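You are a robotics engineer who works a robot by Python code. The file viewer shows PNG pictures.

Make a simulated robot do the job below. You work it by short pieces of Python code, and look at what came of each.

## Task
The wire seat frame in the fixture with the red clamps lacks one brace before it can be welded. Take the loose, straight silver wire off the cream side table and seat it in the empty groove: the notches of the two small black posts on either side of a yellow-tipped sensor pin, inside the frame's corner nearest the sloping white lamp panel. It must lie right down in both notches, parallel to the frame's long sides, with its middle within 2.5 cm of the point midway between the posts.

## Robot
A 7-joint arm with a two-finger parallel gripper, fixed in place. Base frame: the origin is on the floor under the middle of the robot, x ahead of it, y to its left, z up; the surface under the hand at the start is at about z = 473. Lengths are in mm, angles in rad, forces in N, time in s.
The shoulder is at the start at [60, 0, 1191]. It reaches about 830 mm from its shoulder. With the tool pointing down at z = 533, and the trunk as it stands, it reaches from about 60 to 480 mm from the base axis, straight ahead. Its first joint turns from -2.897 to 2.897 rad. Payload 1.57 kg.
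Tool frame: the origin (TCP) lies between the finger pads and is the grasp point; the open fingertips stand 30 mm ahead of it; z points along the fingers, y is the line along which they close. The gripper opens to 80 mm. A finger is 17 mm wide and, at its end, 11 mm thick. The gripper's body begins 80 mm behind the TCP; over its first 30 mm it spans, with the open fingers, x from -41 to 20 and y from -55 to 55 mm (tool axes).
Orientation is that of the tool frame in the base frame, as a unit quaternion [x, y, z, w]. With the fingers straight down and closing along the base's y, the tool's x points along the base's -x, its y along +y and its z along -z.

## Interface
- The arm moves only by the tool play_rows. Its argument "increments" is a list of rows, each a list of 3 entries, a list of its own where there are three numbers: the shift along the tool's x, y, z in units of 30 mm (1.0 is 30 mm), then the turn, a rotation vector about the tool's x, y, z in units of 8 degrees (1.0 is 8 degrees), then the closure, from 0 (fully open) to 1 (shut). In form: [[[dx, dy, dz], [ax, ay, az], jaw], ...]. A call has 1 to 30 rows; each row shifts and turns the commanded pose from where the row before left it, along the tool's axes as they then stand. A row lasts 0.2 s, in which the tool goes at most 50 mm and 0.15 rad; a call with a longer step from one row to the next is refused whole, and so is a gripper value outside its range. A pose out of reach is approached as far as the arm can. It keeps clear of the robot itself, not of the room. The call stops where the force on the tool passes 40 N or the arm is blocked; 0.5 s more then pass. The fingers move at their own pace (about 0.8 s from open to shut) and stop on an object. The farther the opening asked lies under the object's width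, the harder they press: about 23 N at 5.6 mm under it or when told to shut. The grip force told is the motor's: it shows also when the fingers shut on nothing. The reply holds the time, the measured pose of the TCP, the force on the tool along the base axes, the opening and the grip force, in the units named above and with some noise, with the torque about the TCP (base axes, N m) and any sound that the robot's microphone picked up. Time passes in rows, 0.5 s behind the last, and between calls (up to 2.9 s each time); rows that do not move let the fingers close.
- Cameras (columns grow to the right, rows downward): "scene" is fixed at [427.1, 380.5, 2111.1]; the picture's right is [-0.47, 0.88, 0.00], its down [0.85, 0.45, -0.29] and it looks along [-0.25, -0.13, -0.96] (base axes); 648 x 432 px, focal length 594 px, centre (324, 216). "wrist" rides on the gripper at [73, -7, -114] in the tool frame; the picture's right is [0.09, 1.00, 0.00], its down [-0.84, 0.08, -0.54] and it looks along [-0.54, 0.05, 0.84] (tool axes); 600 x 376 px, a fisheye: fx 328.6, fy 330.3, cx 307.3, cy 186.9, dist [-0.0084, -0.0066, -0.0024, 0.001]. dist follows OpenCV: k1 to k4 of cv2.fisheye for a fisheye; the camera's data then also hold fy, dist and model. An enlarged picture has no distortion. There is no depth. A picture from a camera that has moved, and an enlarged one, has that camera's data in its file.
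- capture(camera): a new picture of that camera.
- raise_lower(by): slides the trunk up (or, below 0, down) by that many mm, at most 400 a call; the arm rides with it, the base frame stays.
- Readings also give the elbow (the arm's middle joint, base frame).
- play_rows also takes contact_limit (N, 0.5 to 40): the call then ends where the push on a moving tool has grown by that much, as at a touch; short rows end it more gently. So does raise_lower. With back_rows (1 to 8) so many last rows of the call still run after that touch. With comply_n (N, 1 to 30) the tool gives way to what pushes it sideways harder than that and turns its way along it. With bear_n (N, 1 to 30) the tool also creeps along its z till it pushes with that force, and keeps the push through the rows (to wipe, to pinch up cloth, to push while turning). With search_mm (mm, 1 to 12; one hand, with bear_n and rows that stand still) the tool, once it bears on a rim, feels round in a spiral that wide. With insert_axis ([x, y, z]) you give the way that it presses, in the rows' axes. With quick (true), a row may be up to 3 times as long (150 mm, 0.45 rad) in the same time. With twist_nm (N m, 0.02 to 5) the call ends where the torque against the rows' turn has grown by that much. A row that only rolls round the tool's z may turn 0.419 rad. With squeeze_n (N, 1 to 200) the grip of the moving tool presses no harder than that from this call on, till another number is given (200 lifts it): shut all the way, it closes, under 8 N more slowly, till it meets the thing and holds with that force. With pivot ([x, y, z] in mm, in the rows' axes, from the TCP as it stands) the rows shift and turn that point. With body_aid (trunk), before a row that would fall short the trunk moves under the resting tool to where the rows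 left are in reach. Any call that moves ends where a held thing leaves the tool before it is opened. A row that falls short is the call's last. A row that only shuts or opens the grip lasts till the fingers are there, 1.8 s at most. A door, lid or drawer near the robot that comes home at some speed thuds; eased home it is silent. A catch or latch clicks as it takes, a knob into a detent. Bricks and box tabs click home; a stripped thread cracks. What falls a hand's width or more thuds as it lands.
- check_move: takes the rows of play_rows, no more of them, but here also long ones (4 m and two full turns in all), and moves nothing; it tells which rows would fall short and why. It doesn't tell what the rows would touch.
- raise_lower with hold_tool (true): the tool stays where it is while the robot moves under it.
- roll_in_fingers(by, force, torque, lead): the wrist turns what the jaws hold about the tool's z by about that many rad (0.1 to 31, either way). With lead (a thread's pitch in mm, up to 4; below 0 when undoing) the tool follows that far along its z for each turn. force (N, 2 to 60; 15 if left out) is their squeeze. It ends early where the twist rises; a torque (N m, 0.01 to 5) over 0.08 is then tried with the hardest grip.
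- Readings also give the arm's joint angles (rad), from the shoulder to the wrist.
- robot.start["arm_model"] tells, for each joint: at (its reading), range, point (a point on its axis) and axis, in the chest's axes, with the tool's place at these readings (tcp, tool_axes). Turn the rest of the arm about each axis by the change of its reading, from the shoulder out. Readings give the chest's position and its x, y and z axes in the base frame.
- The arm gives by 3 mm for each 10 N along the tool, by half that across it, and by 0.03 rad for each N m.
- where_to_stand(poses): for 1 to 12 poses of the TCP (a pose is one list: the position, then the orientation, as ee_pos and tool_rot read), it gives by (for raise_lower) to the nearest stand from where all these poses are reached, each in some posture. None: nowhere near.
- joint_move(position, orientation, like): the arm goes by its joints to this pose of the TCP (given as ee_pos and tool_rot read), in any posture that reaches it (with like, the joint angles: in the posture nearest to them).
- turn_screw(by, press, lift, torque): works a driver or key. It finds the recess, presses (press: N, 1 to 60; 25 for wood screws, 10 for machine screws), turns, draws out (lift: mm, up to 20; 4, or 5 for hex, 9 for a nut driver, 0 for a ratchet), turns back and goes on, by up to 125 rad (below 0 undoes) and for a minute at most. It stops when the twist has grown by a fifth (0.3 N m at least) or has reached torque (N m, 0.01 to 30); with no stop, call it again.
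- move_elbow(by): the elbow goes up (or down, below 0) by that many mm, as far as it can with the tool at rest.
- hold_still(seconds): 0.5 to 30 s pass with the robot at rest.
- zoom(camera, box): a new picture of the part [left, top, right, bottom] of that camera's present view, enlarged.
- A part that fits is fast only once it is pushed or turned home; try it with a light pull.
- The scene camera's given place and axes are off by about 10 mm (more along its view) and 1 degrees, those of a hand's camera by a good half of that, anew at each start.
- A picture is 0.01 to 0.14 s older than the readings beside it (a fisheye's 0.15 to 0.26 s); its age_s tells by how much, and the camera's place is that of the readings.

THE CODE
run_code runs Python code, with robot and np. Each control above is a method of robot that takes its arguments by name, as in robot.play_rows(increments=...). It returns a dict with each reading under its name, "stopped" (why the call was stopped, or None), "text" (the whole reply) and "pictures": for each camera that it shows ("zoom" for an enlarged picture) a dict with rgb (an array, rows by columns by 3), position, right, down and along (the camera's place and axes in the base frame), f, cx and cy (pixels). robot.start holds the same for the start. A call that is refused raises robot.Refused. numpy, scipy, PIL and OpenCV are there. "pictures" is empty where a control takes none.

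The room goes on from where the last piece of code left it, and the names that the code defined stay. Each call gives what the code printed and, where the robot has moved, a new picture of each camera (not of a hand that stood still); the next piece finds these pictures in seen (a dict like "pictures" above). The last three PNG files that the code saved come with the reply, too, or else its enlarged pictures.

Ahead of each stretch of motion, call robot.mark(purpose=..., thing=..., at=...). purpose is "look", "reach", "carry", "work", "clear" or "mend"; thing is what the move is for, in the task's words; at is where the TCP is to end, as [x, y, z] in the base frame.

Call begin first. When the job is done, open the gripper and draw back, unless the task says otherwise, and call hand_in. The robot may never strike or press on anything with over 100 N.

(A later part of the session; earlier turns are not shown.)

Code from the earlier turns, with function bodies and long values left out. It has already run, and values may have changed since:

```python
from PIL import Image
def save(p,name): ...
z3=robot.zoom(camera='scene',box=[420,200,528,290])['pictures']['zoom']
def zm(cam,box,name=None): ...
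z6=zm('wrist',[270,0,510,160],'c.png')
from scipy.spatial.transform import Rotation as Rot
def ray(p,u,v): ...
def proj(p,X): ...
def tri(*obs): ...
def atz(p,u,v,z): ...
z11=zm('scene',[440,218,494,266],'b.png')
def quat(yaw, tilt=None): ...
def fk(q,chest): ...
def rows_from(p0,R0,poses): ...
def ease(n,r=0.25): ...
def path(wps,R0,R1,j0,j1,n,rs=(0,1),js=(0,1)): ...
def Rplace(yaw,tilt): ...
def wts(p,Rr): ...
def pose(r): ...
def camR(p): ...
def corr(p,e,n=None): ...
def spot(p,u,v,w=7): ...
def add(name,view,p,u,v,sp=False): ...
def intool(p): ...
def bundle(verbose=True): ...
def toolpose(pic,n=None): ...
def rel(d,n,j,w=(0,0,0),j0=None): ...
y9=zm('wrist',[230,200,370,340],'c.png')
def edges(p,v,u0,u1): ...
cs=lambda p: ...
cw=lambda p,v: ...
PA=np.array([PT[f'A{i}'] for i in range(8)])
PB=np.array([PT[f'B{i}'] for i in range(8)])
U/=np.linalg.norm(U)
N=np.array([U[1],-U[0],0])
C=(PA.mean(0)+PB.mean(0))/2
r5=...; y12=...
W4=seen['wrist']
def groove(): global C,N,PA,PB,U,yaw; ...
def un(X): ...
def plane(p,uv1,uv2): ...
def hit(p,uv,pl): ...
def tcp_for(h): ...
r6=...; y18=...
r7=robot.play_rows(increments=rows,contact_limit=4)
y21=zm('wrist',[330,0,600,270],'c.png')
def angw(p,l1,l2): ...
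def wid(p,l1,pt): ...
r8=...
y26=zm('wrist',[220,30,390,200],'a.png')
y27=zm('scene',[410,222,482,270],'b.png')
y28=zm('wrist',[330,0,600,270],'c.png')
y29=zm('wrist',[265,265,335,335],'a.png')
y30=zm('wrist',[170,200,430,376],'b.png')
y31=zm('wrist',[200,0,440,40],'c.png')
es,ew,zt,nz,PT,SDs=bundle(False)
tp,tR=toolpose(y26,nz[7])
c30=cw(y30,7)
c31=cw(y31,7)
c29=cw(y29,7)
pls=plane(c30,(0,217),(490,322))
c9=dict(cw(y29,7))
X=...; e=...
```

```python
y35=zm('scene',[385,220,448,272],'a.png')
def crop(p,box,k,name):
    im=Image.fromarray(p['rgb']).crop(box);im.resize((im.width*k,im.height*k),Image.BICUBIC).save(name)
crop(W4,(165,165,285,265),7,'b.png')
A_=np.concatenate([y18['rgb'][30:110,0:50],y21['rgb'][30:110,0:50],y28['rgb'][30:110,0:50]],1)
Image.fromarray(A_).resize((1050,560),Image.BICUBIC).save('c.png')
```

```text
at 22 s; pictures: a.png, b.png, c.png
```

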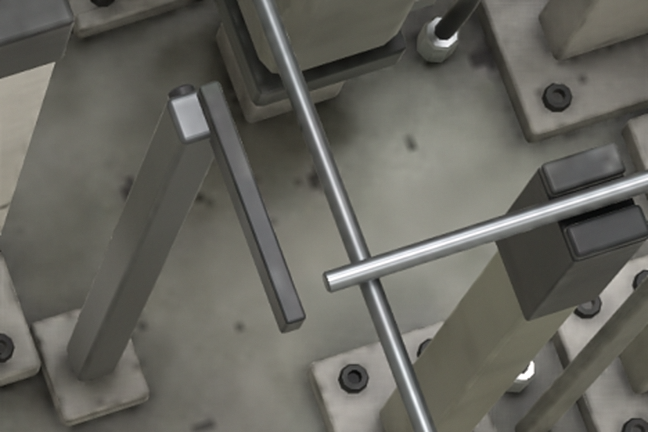

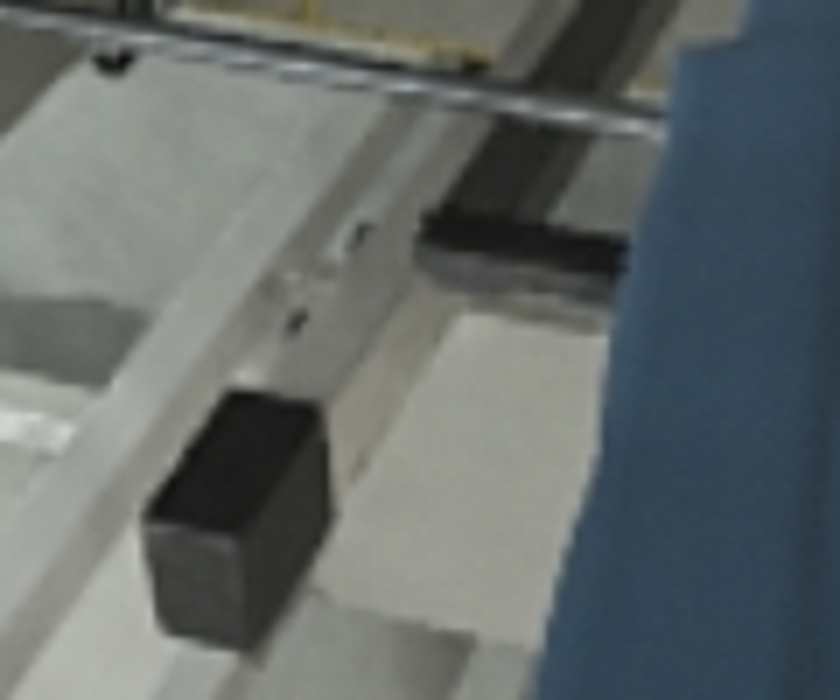

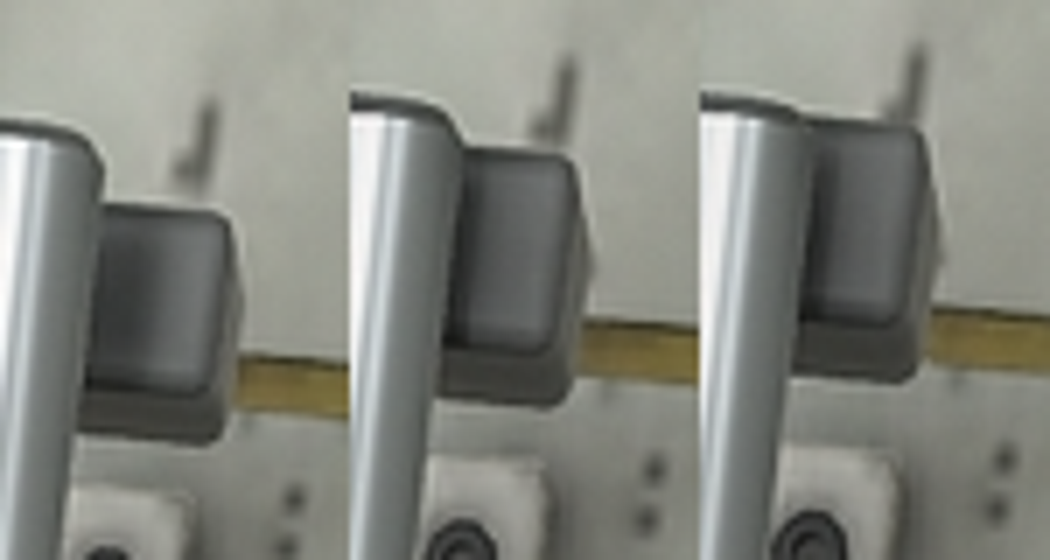

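```python
X,e=tri((cs(y35),220,83),(cw(W4,4),224.6,199.7));print(un(X),e)
X2,e=tri((cs(y35),301,327),(c29,303,388));print('bottom end',un(X2),e)
for h in (0,4,8):
    print(h,[un(atz(cs(y35),*uv,C[2]+h)) for uv in ((220,83),(305,317),(326,282))])
for h in (3,5):
    print(h,[un(atz(c31,*uv,C[2]+h)) for uv in ((363,100.4),(297,95),(100,81))],un(atz(c31,321,44,C[2]+h+6)))
```

```text
[-127.202  -61.115    5.768] [0.3, 0.3]
bottom end [-127.294    7.797   -5.767] [0.1, 0.1]
0 [array([-126.102,  -62.111,   -0.   ]), array([-126.48 ,    6.563,   -0.   ]), array([-117.747,   -0.804,   -0.   ])]
4 [array([-126.916,  -61.233,    4.   ]), array([-127.293,    7.231,    4.   ]), array([-118.586,   -0.114,    4.   ])]
8 [array([-127.73 ,  -60.354,    8.   ]), array([-128.106,    7.899,    8.   ]), array([-119.426,    0.577,    8.   ])]
3 [array([112.49 ,   7.911,   3.   ]), array([112.411,  -2.843,   3.   ]), array([111.898, -36.192,   3.   ])] [117.543   0.984   9.   ]
5 [array([112.184,   8.065,   5.   ]), array([112.106,  -2.54 ,   5.   ]), array([111.6  , -35.429,   5.   ])] [117.152   1.244  11.   ]
at 22 s; pictures: none, as the robot has not moved
```

```python
tp,tR=toolpose(y26,nz[7])
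Z=np.array([0,0,1.])
steps=[2.0*Z-0.4*U,0.5*Z-2.5*U,-3.0*U,-1.5*U]
rows=[[list(map(float,tR.inv().apply(s)/30)),[0,0,0],1.0] for s in steps]
robot.mark(purpose='mend',thing='loose silver wire',at=[float(x) for x in tp+sum(steps)])
r9=robot.play_rows(increments=rows,contact_limit=6);print(r9['text'])
y36=zm('wrist',[200,0,440,40],'a.png')
y37=zm('scene',[385,220,448,272],'b.png')
y38=zm('wrist',[220,30,390,200],'c.png')
print(un(toolpose(y38,nz[7])[0]),un(tp))
```

```text
t: 22.8
ee_pos: [-12.6, 516.0, 834.7]
tool_rot: [0.381, 0.921, -0.08, -0.031]
contact_force: [-0.5, 0.5, -0.4]
ft_torque: [-0.02, 0.02, -0.03]
opening: 5.3
gripper_force: 23.2
joint angles: [-2.044, 1.243, 1.719, 0.73, -1.375, -1.386, 2.035]
elbow: [-40.3, 267.8, 1160.1]
joints allow a turn about the tool's z of: [0.873, -5.061]
trunk travel left (down, up): [-636.0, 354.0]
chest position: [1.1, -0.0, 1260.9]
chest axes: [[1.0, 0.0, 0.0], [0.0, 1.0, 0.0], [0.0, 0.0, 1.0]]
[ 9.025  3.525 34.756] [17.105  4.918 31.638]
at 23 s; pictures: scene, wrist, a.png, b.png, c.png
```

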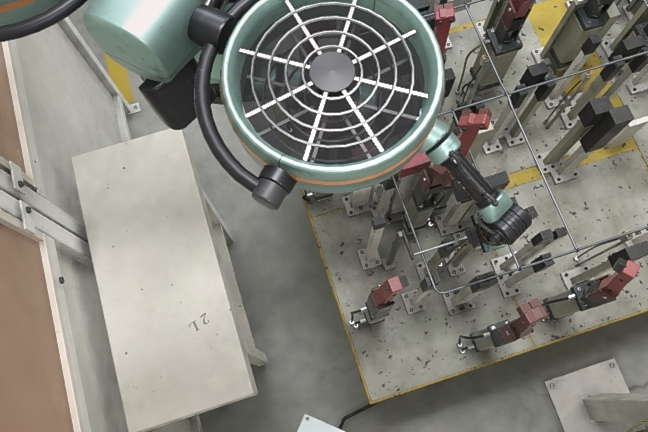

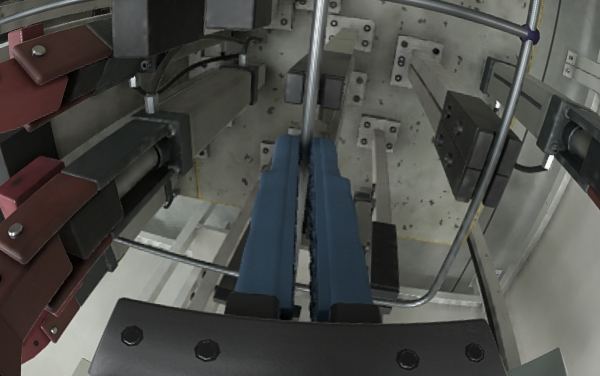

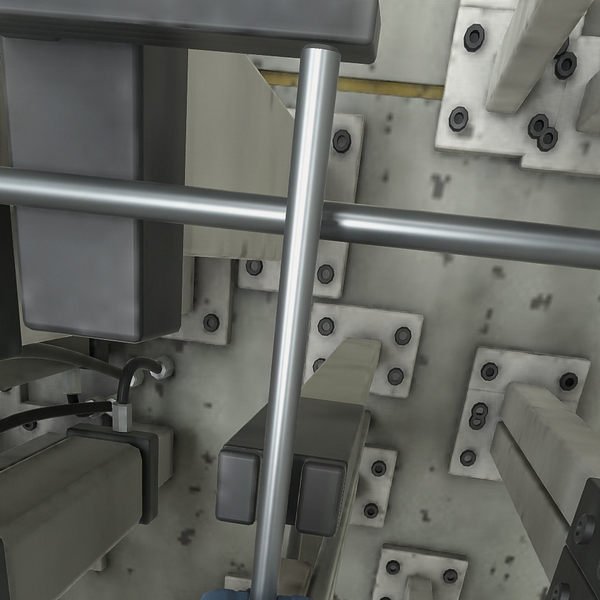

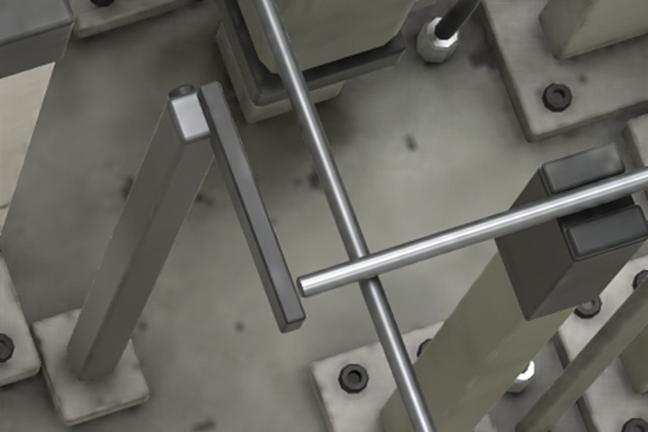

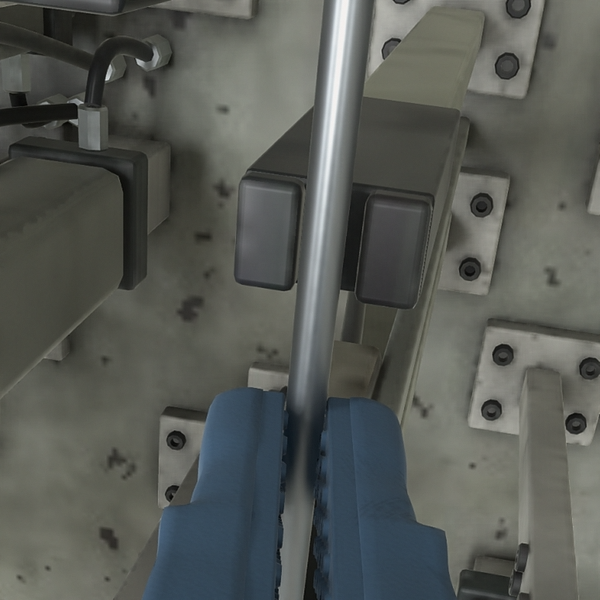

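```python
print([un(atz(cs(y37),*uv,C[2]+h)) for uv,h in (((301,287),3.5),((590,197),5.5))])
tp,tR=toolpose(y38,nz[7])
piv=np.array([0,0,27.7]);G=tp+tR.apply(piv)
seq=[(0.6*U+0.3*N-1.4*Z,0.7),(1.1*U+0.6*N-2.9*Z,1.4)]+[(1.1*U+0.6*N-(2.9+0.9*k)*Z,1.4) for k in range(1,9)]
P=[]
for d,an in seq:
    Q=Rot.from_rotvec(-N*np.radians(an))*tR;P.append((G+d-Q.apply(piv),Q,1.0))
robot.mark(purpose='carry',thing='loose silver wire',at=[float(x) for x in P[6][0]])
r10=robot.play_rows(increments=rows_from(tp,tR,P),contact_limit=4.5);print(r10['text'])
y39=zm('wrist',[200,0,440,40],'a.png')
y40=zm('scene',[400,220,478,272],'b.png')
y41=zm('wrist',[220,30,390,200],'c.png')
tq,tQ=toolpose(y41,nz[7]);print(un(tq+tQ.apply(piv)),un(G))
```

```text
[array([-125.374,   -0.958,    3.5  ]), array([-42.814,  -0.209,   5.5  ])]
t: 25.4
ee_pos: [-14.8, 516.0, 827.1]
tool_rot: [0.382, 0.92, -0.086, -0.022]
contact_force: [0.0, -0.3, 0.8]
ft_torque: [-0.03, 0.0, 0.0]
opening: 5.3
gripper_force: 22.8
joint angles: [-1.99, 1.225, 1.696, 0.618, -1.393, -1.382, 2.1]
elbow: [-26.6, 268.8, 1152.7]
joints allow a turn about the tool's z of: [0.873, -5.061]
trunk travel left (down, up): [-636.0, 354.0]
chest position: [1.2, -0.1, 1260.8]
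chest axes: [[1.0, 0.0, -0.0001], [0.0, 1.0, 0.0001], [0.0001, -0.0001, 1.0]]
stopped in row 10: the force on the tool changed by as much as was asked; the commanded pose now lies on the row's line, as far along as the tool got
[8.73  0.604 0.11 ] [ 8.804 -1.225  7.467]
at 25 s; pictures: scene, wrist, a.png, b.png, c.png
```

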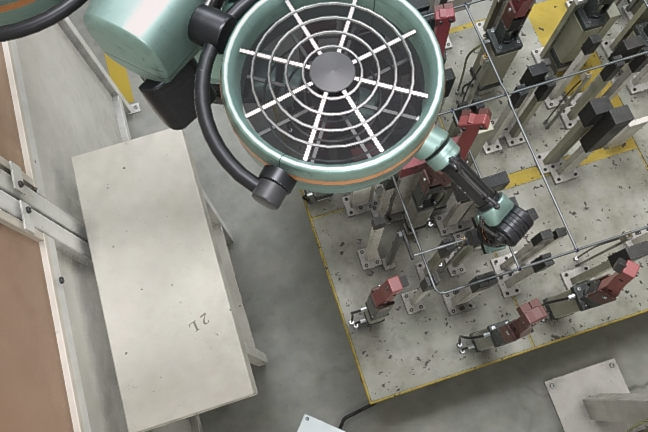

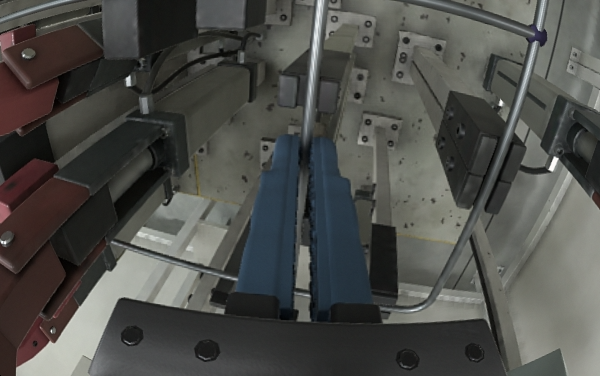

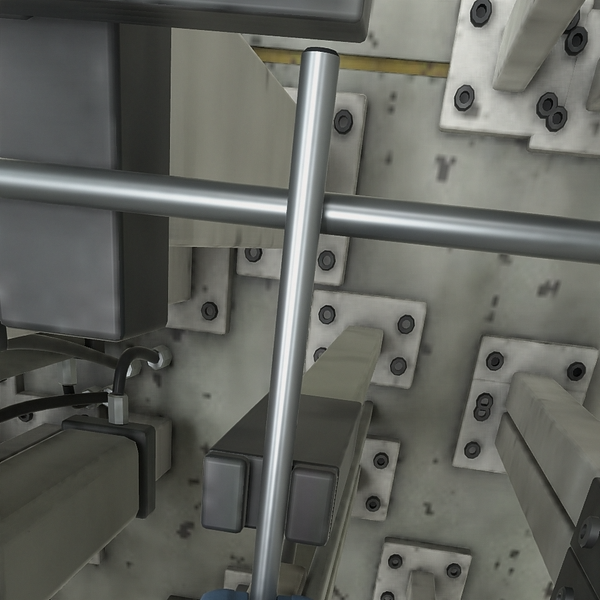

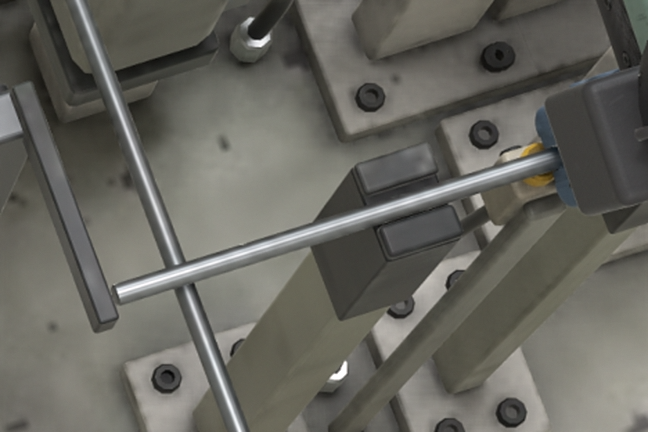

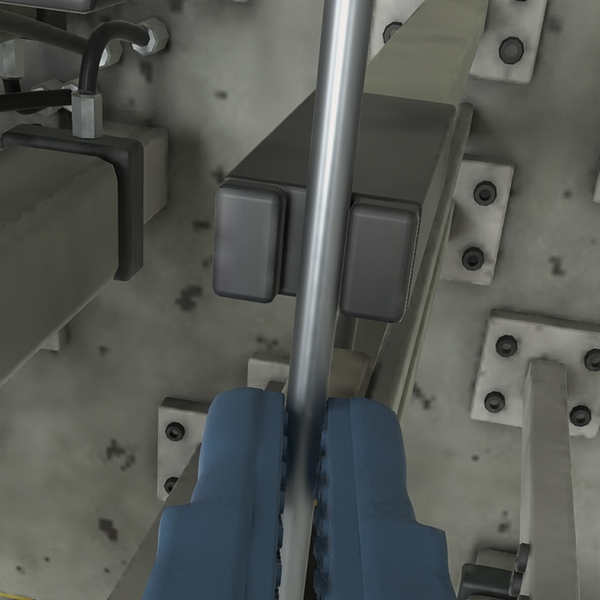

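```python
for i,uv in {0:(211,293),1:(217,186),2:(283,193),3:(273,303),4:(339,313),5:(351,203),6:(418,212),7:(402,322)}.items(): add(f'B{i}',8,y41,*uv)
add('k1',8,y41,511.5,50);add('k4',8,y41,473,259);add('k5',8,y41,485,193);add('k6',8,y41,506.5,346);add('k7',8,y41,580,416)
y42=zm('wrist',[330,0,600,270],'a.png')
add('w1',8,seen['wrist'],538,35)
es,ew,zt,nz,PT,SDs=bundle(False);groove()
tp,tR=toolpose(y41,nz[8]);print(un(tp+tR.apply(piv)))
print('bracket',un(tri((cs(z11),312,242),(cw(y12,4),428,295))[0]),'sensor body',un(tri((cs(z11),333,220),(cw(y12,4),414,268))[0]))
print([un(atz(cs(y40),*uv,C[2])) for uv in ((114,294),(405,205),(550,160))])
print([un(atz(cw(y39,8),*uv,C[2])) for uv in ((321,52),(272,495))])
```

```text
[ 18.213 477.086 800.204] [-38.349 533.729 801.06 ] [-10.068 505.407 800.632] 134.95926024384707 pin [ -9.882 505.262 794.596] [0.919 0.741 1.769]
[ 9.307  1.037 -1.598]
bracket [ -0.226  10.149 -18.043] sensor body [  6.422   6.588 -16.199]
[array([-125.314,    0.243,    0.   ]), array([-41.641,   1.084,   0.   ]), array([0.404, 1.335, 0.   ])]
[array([109.43 ,   1.822,   0.   ]), array([41.202,  1.036,  0.   ])]
at 25 s; pictures: a.png
```

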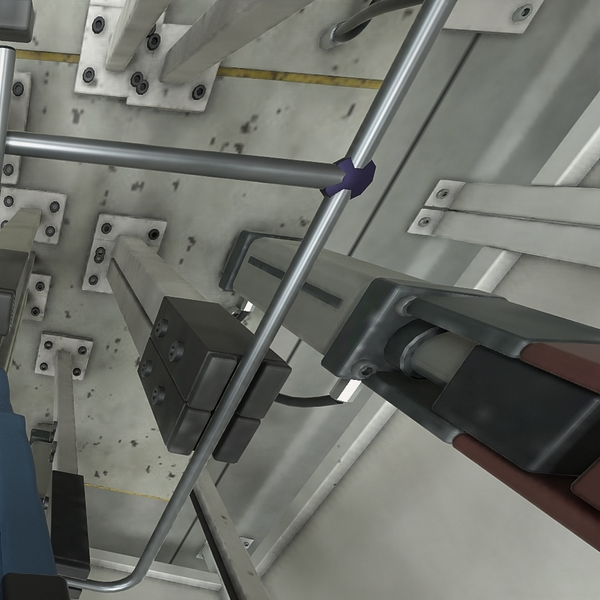

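```python
end=tp+45*N+140*Z
P=path([tp,tp+6*N+32*Z,end],tR,tR,0.76,0.3,9,js=(0.3,1))
rows=[[[0,0,0],[0,0,0],0.76],[[0,0,0],[0,0,0],0.76]]+rows_from(tp,tR,P)
t=robot.check_move(increments=rows)['text'];print(t)
if 'every row' in t:
    robot.mark(purpose='clear',thing='loose silver wire',at=[float(x) for x in end])
    r11=robot.play_rows(increments=rows);print(r11['text'])
    y43=zm('scene',[400,190,535,280],'a.png')
    y44=zm('scene',[440,218,494,266],'b.png')
    y45=zm('wrist',[190,0,400,210],'c.png')
```

```text
every row is in reach
t: 28.3
ee_pos: [17.4, 548.7, 966.0]
tool_rot: [0.384, 0.919, -0.087, -0.018]
contact_force: [-0.4, -0.2, 0.6]
ft_torque: [0.03, 0.02, -0.01]
opening: 56.3
gripper_force: 0.0
joint angles: [-1.948, 1.436, 1.56, 0.679, -1.426, -1.642, 2.054]
elbow: [-21.7, 287.6, 1221.4]
joints allow a turn about the tool's z of: [0.873, -5.061]
trunk travel left (down, up): [-636.0, 354.0]
chest position: [1.0, -0.1, 1260.9]
chest axes: [[1.0, 0.0, 0.0001], [0.0, 1.0, 0.0001], [-0.0001, -0.0001, 1.0]]
at 28 s; pictures: scene, wrist, a.png, b.png, c.png
```

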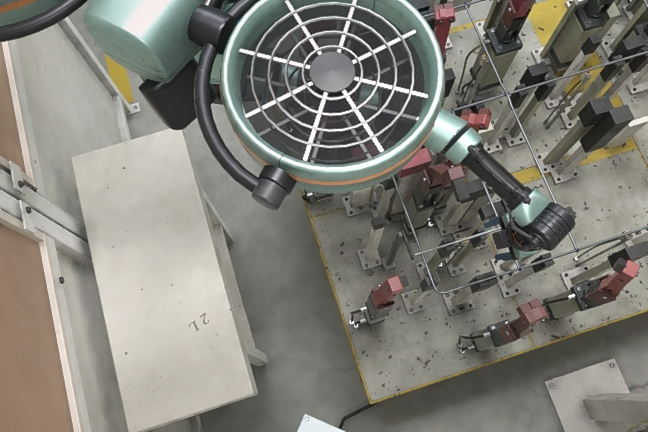

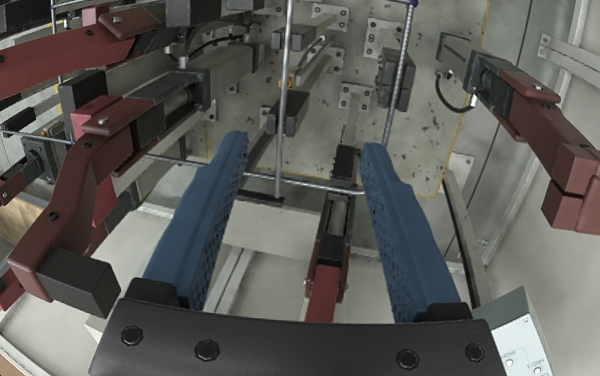

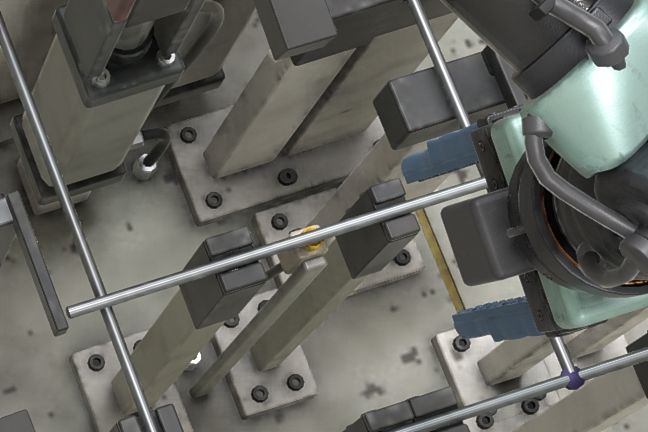

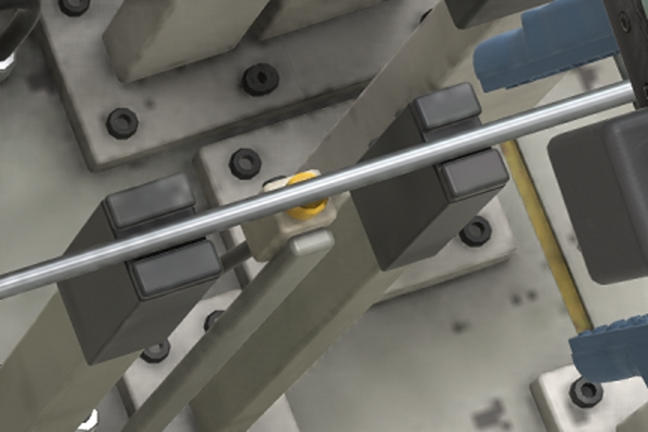

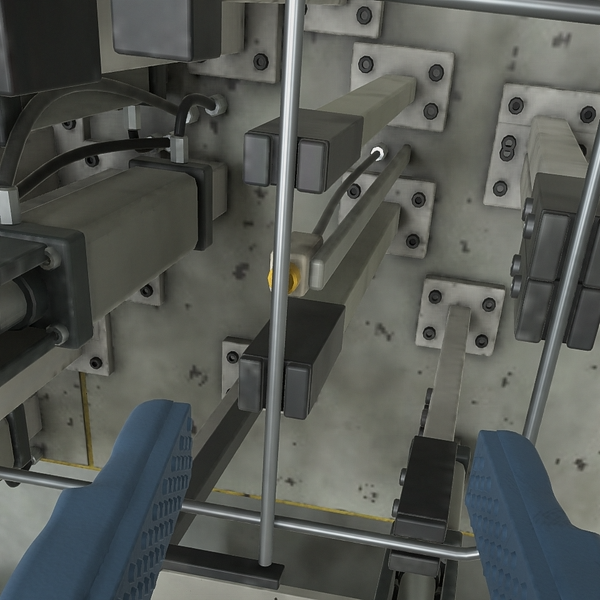

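```python
y46=zm('wrist',[220,0,370,10],'a.png')
y47=zm('wrist',[245,160,315,225],'b.png')
y48=zm('wrist',[230,15,350,140],'c.png')
print(un(tri((cs(y43),69,312),(cw(y45,None),265.5,562))[0]),[un(atz(cs(y44),*uv,C[2]-0.5)) for uv in ((165,236),(460,146))])
```

```text
[-123.95     0.058    1.635] [array([-39.886,   0.42 ,  -0.5  ]), array([39.135,  1.267, -0.5  ])]
at 28 s; pictures: a.png, b.png, c.png
```

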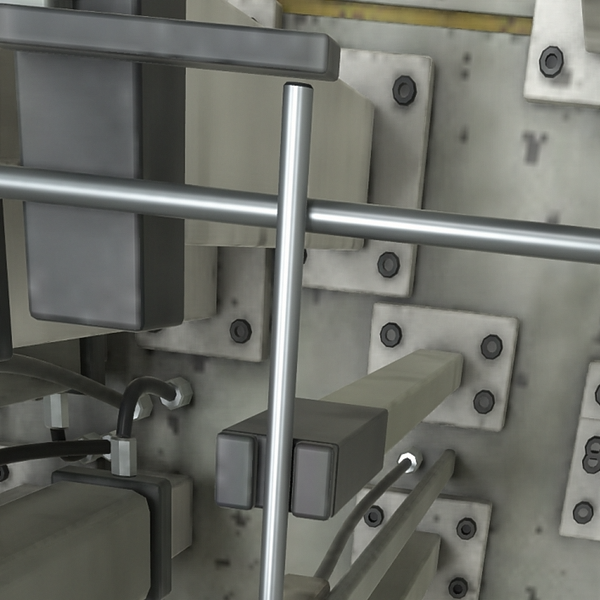

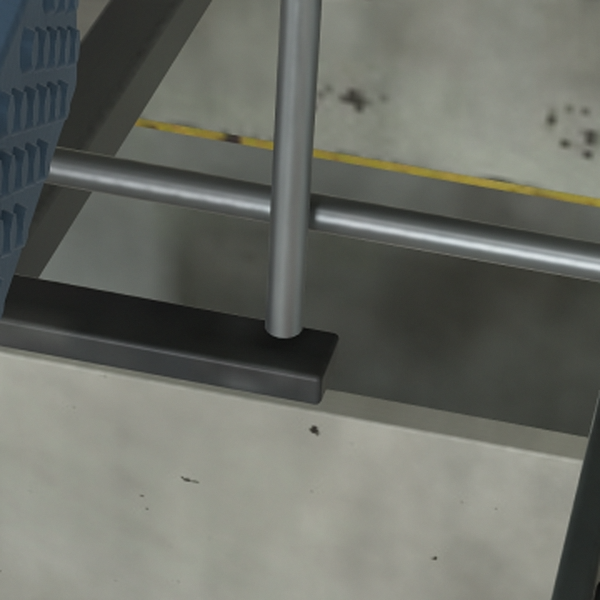

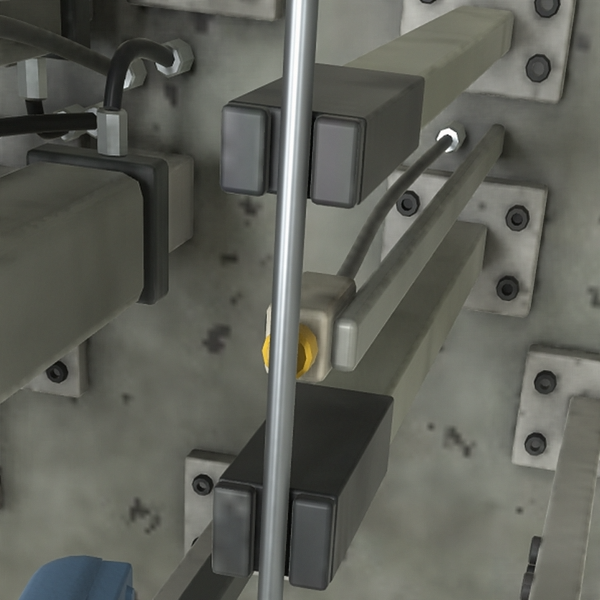

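Request:
hand_in()

```text
Handed in.
```

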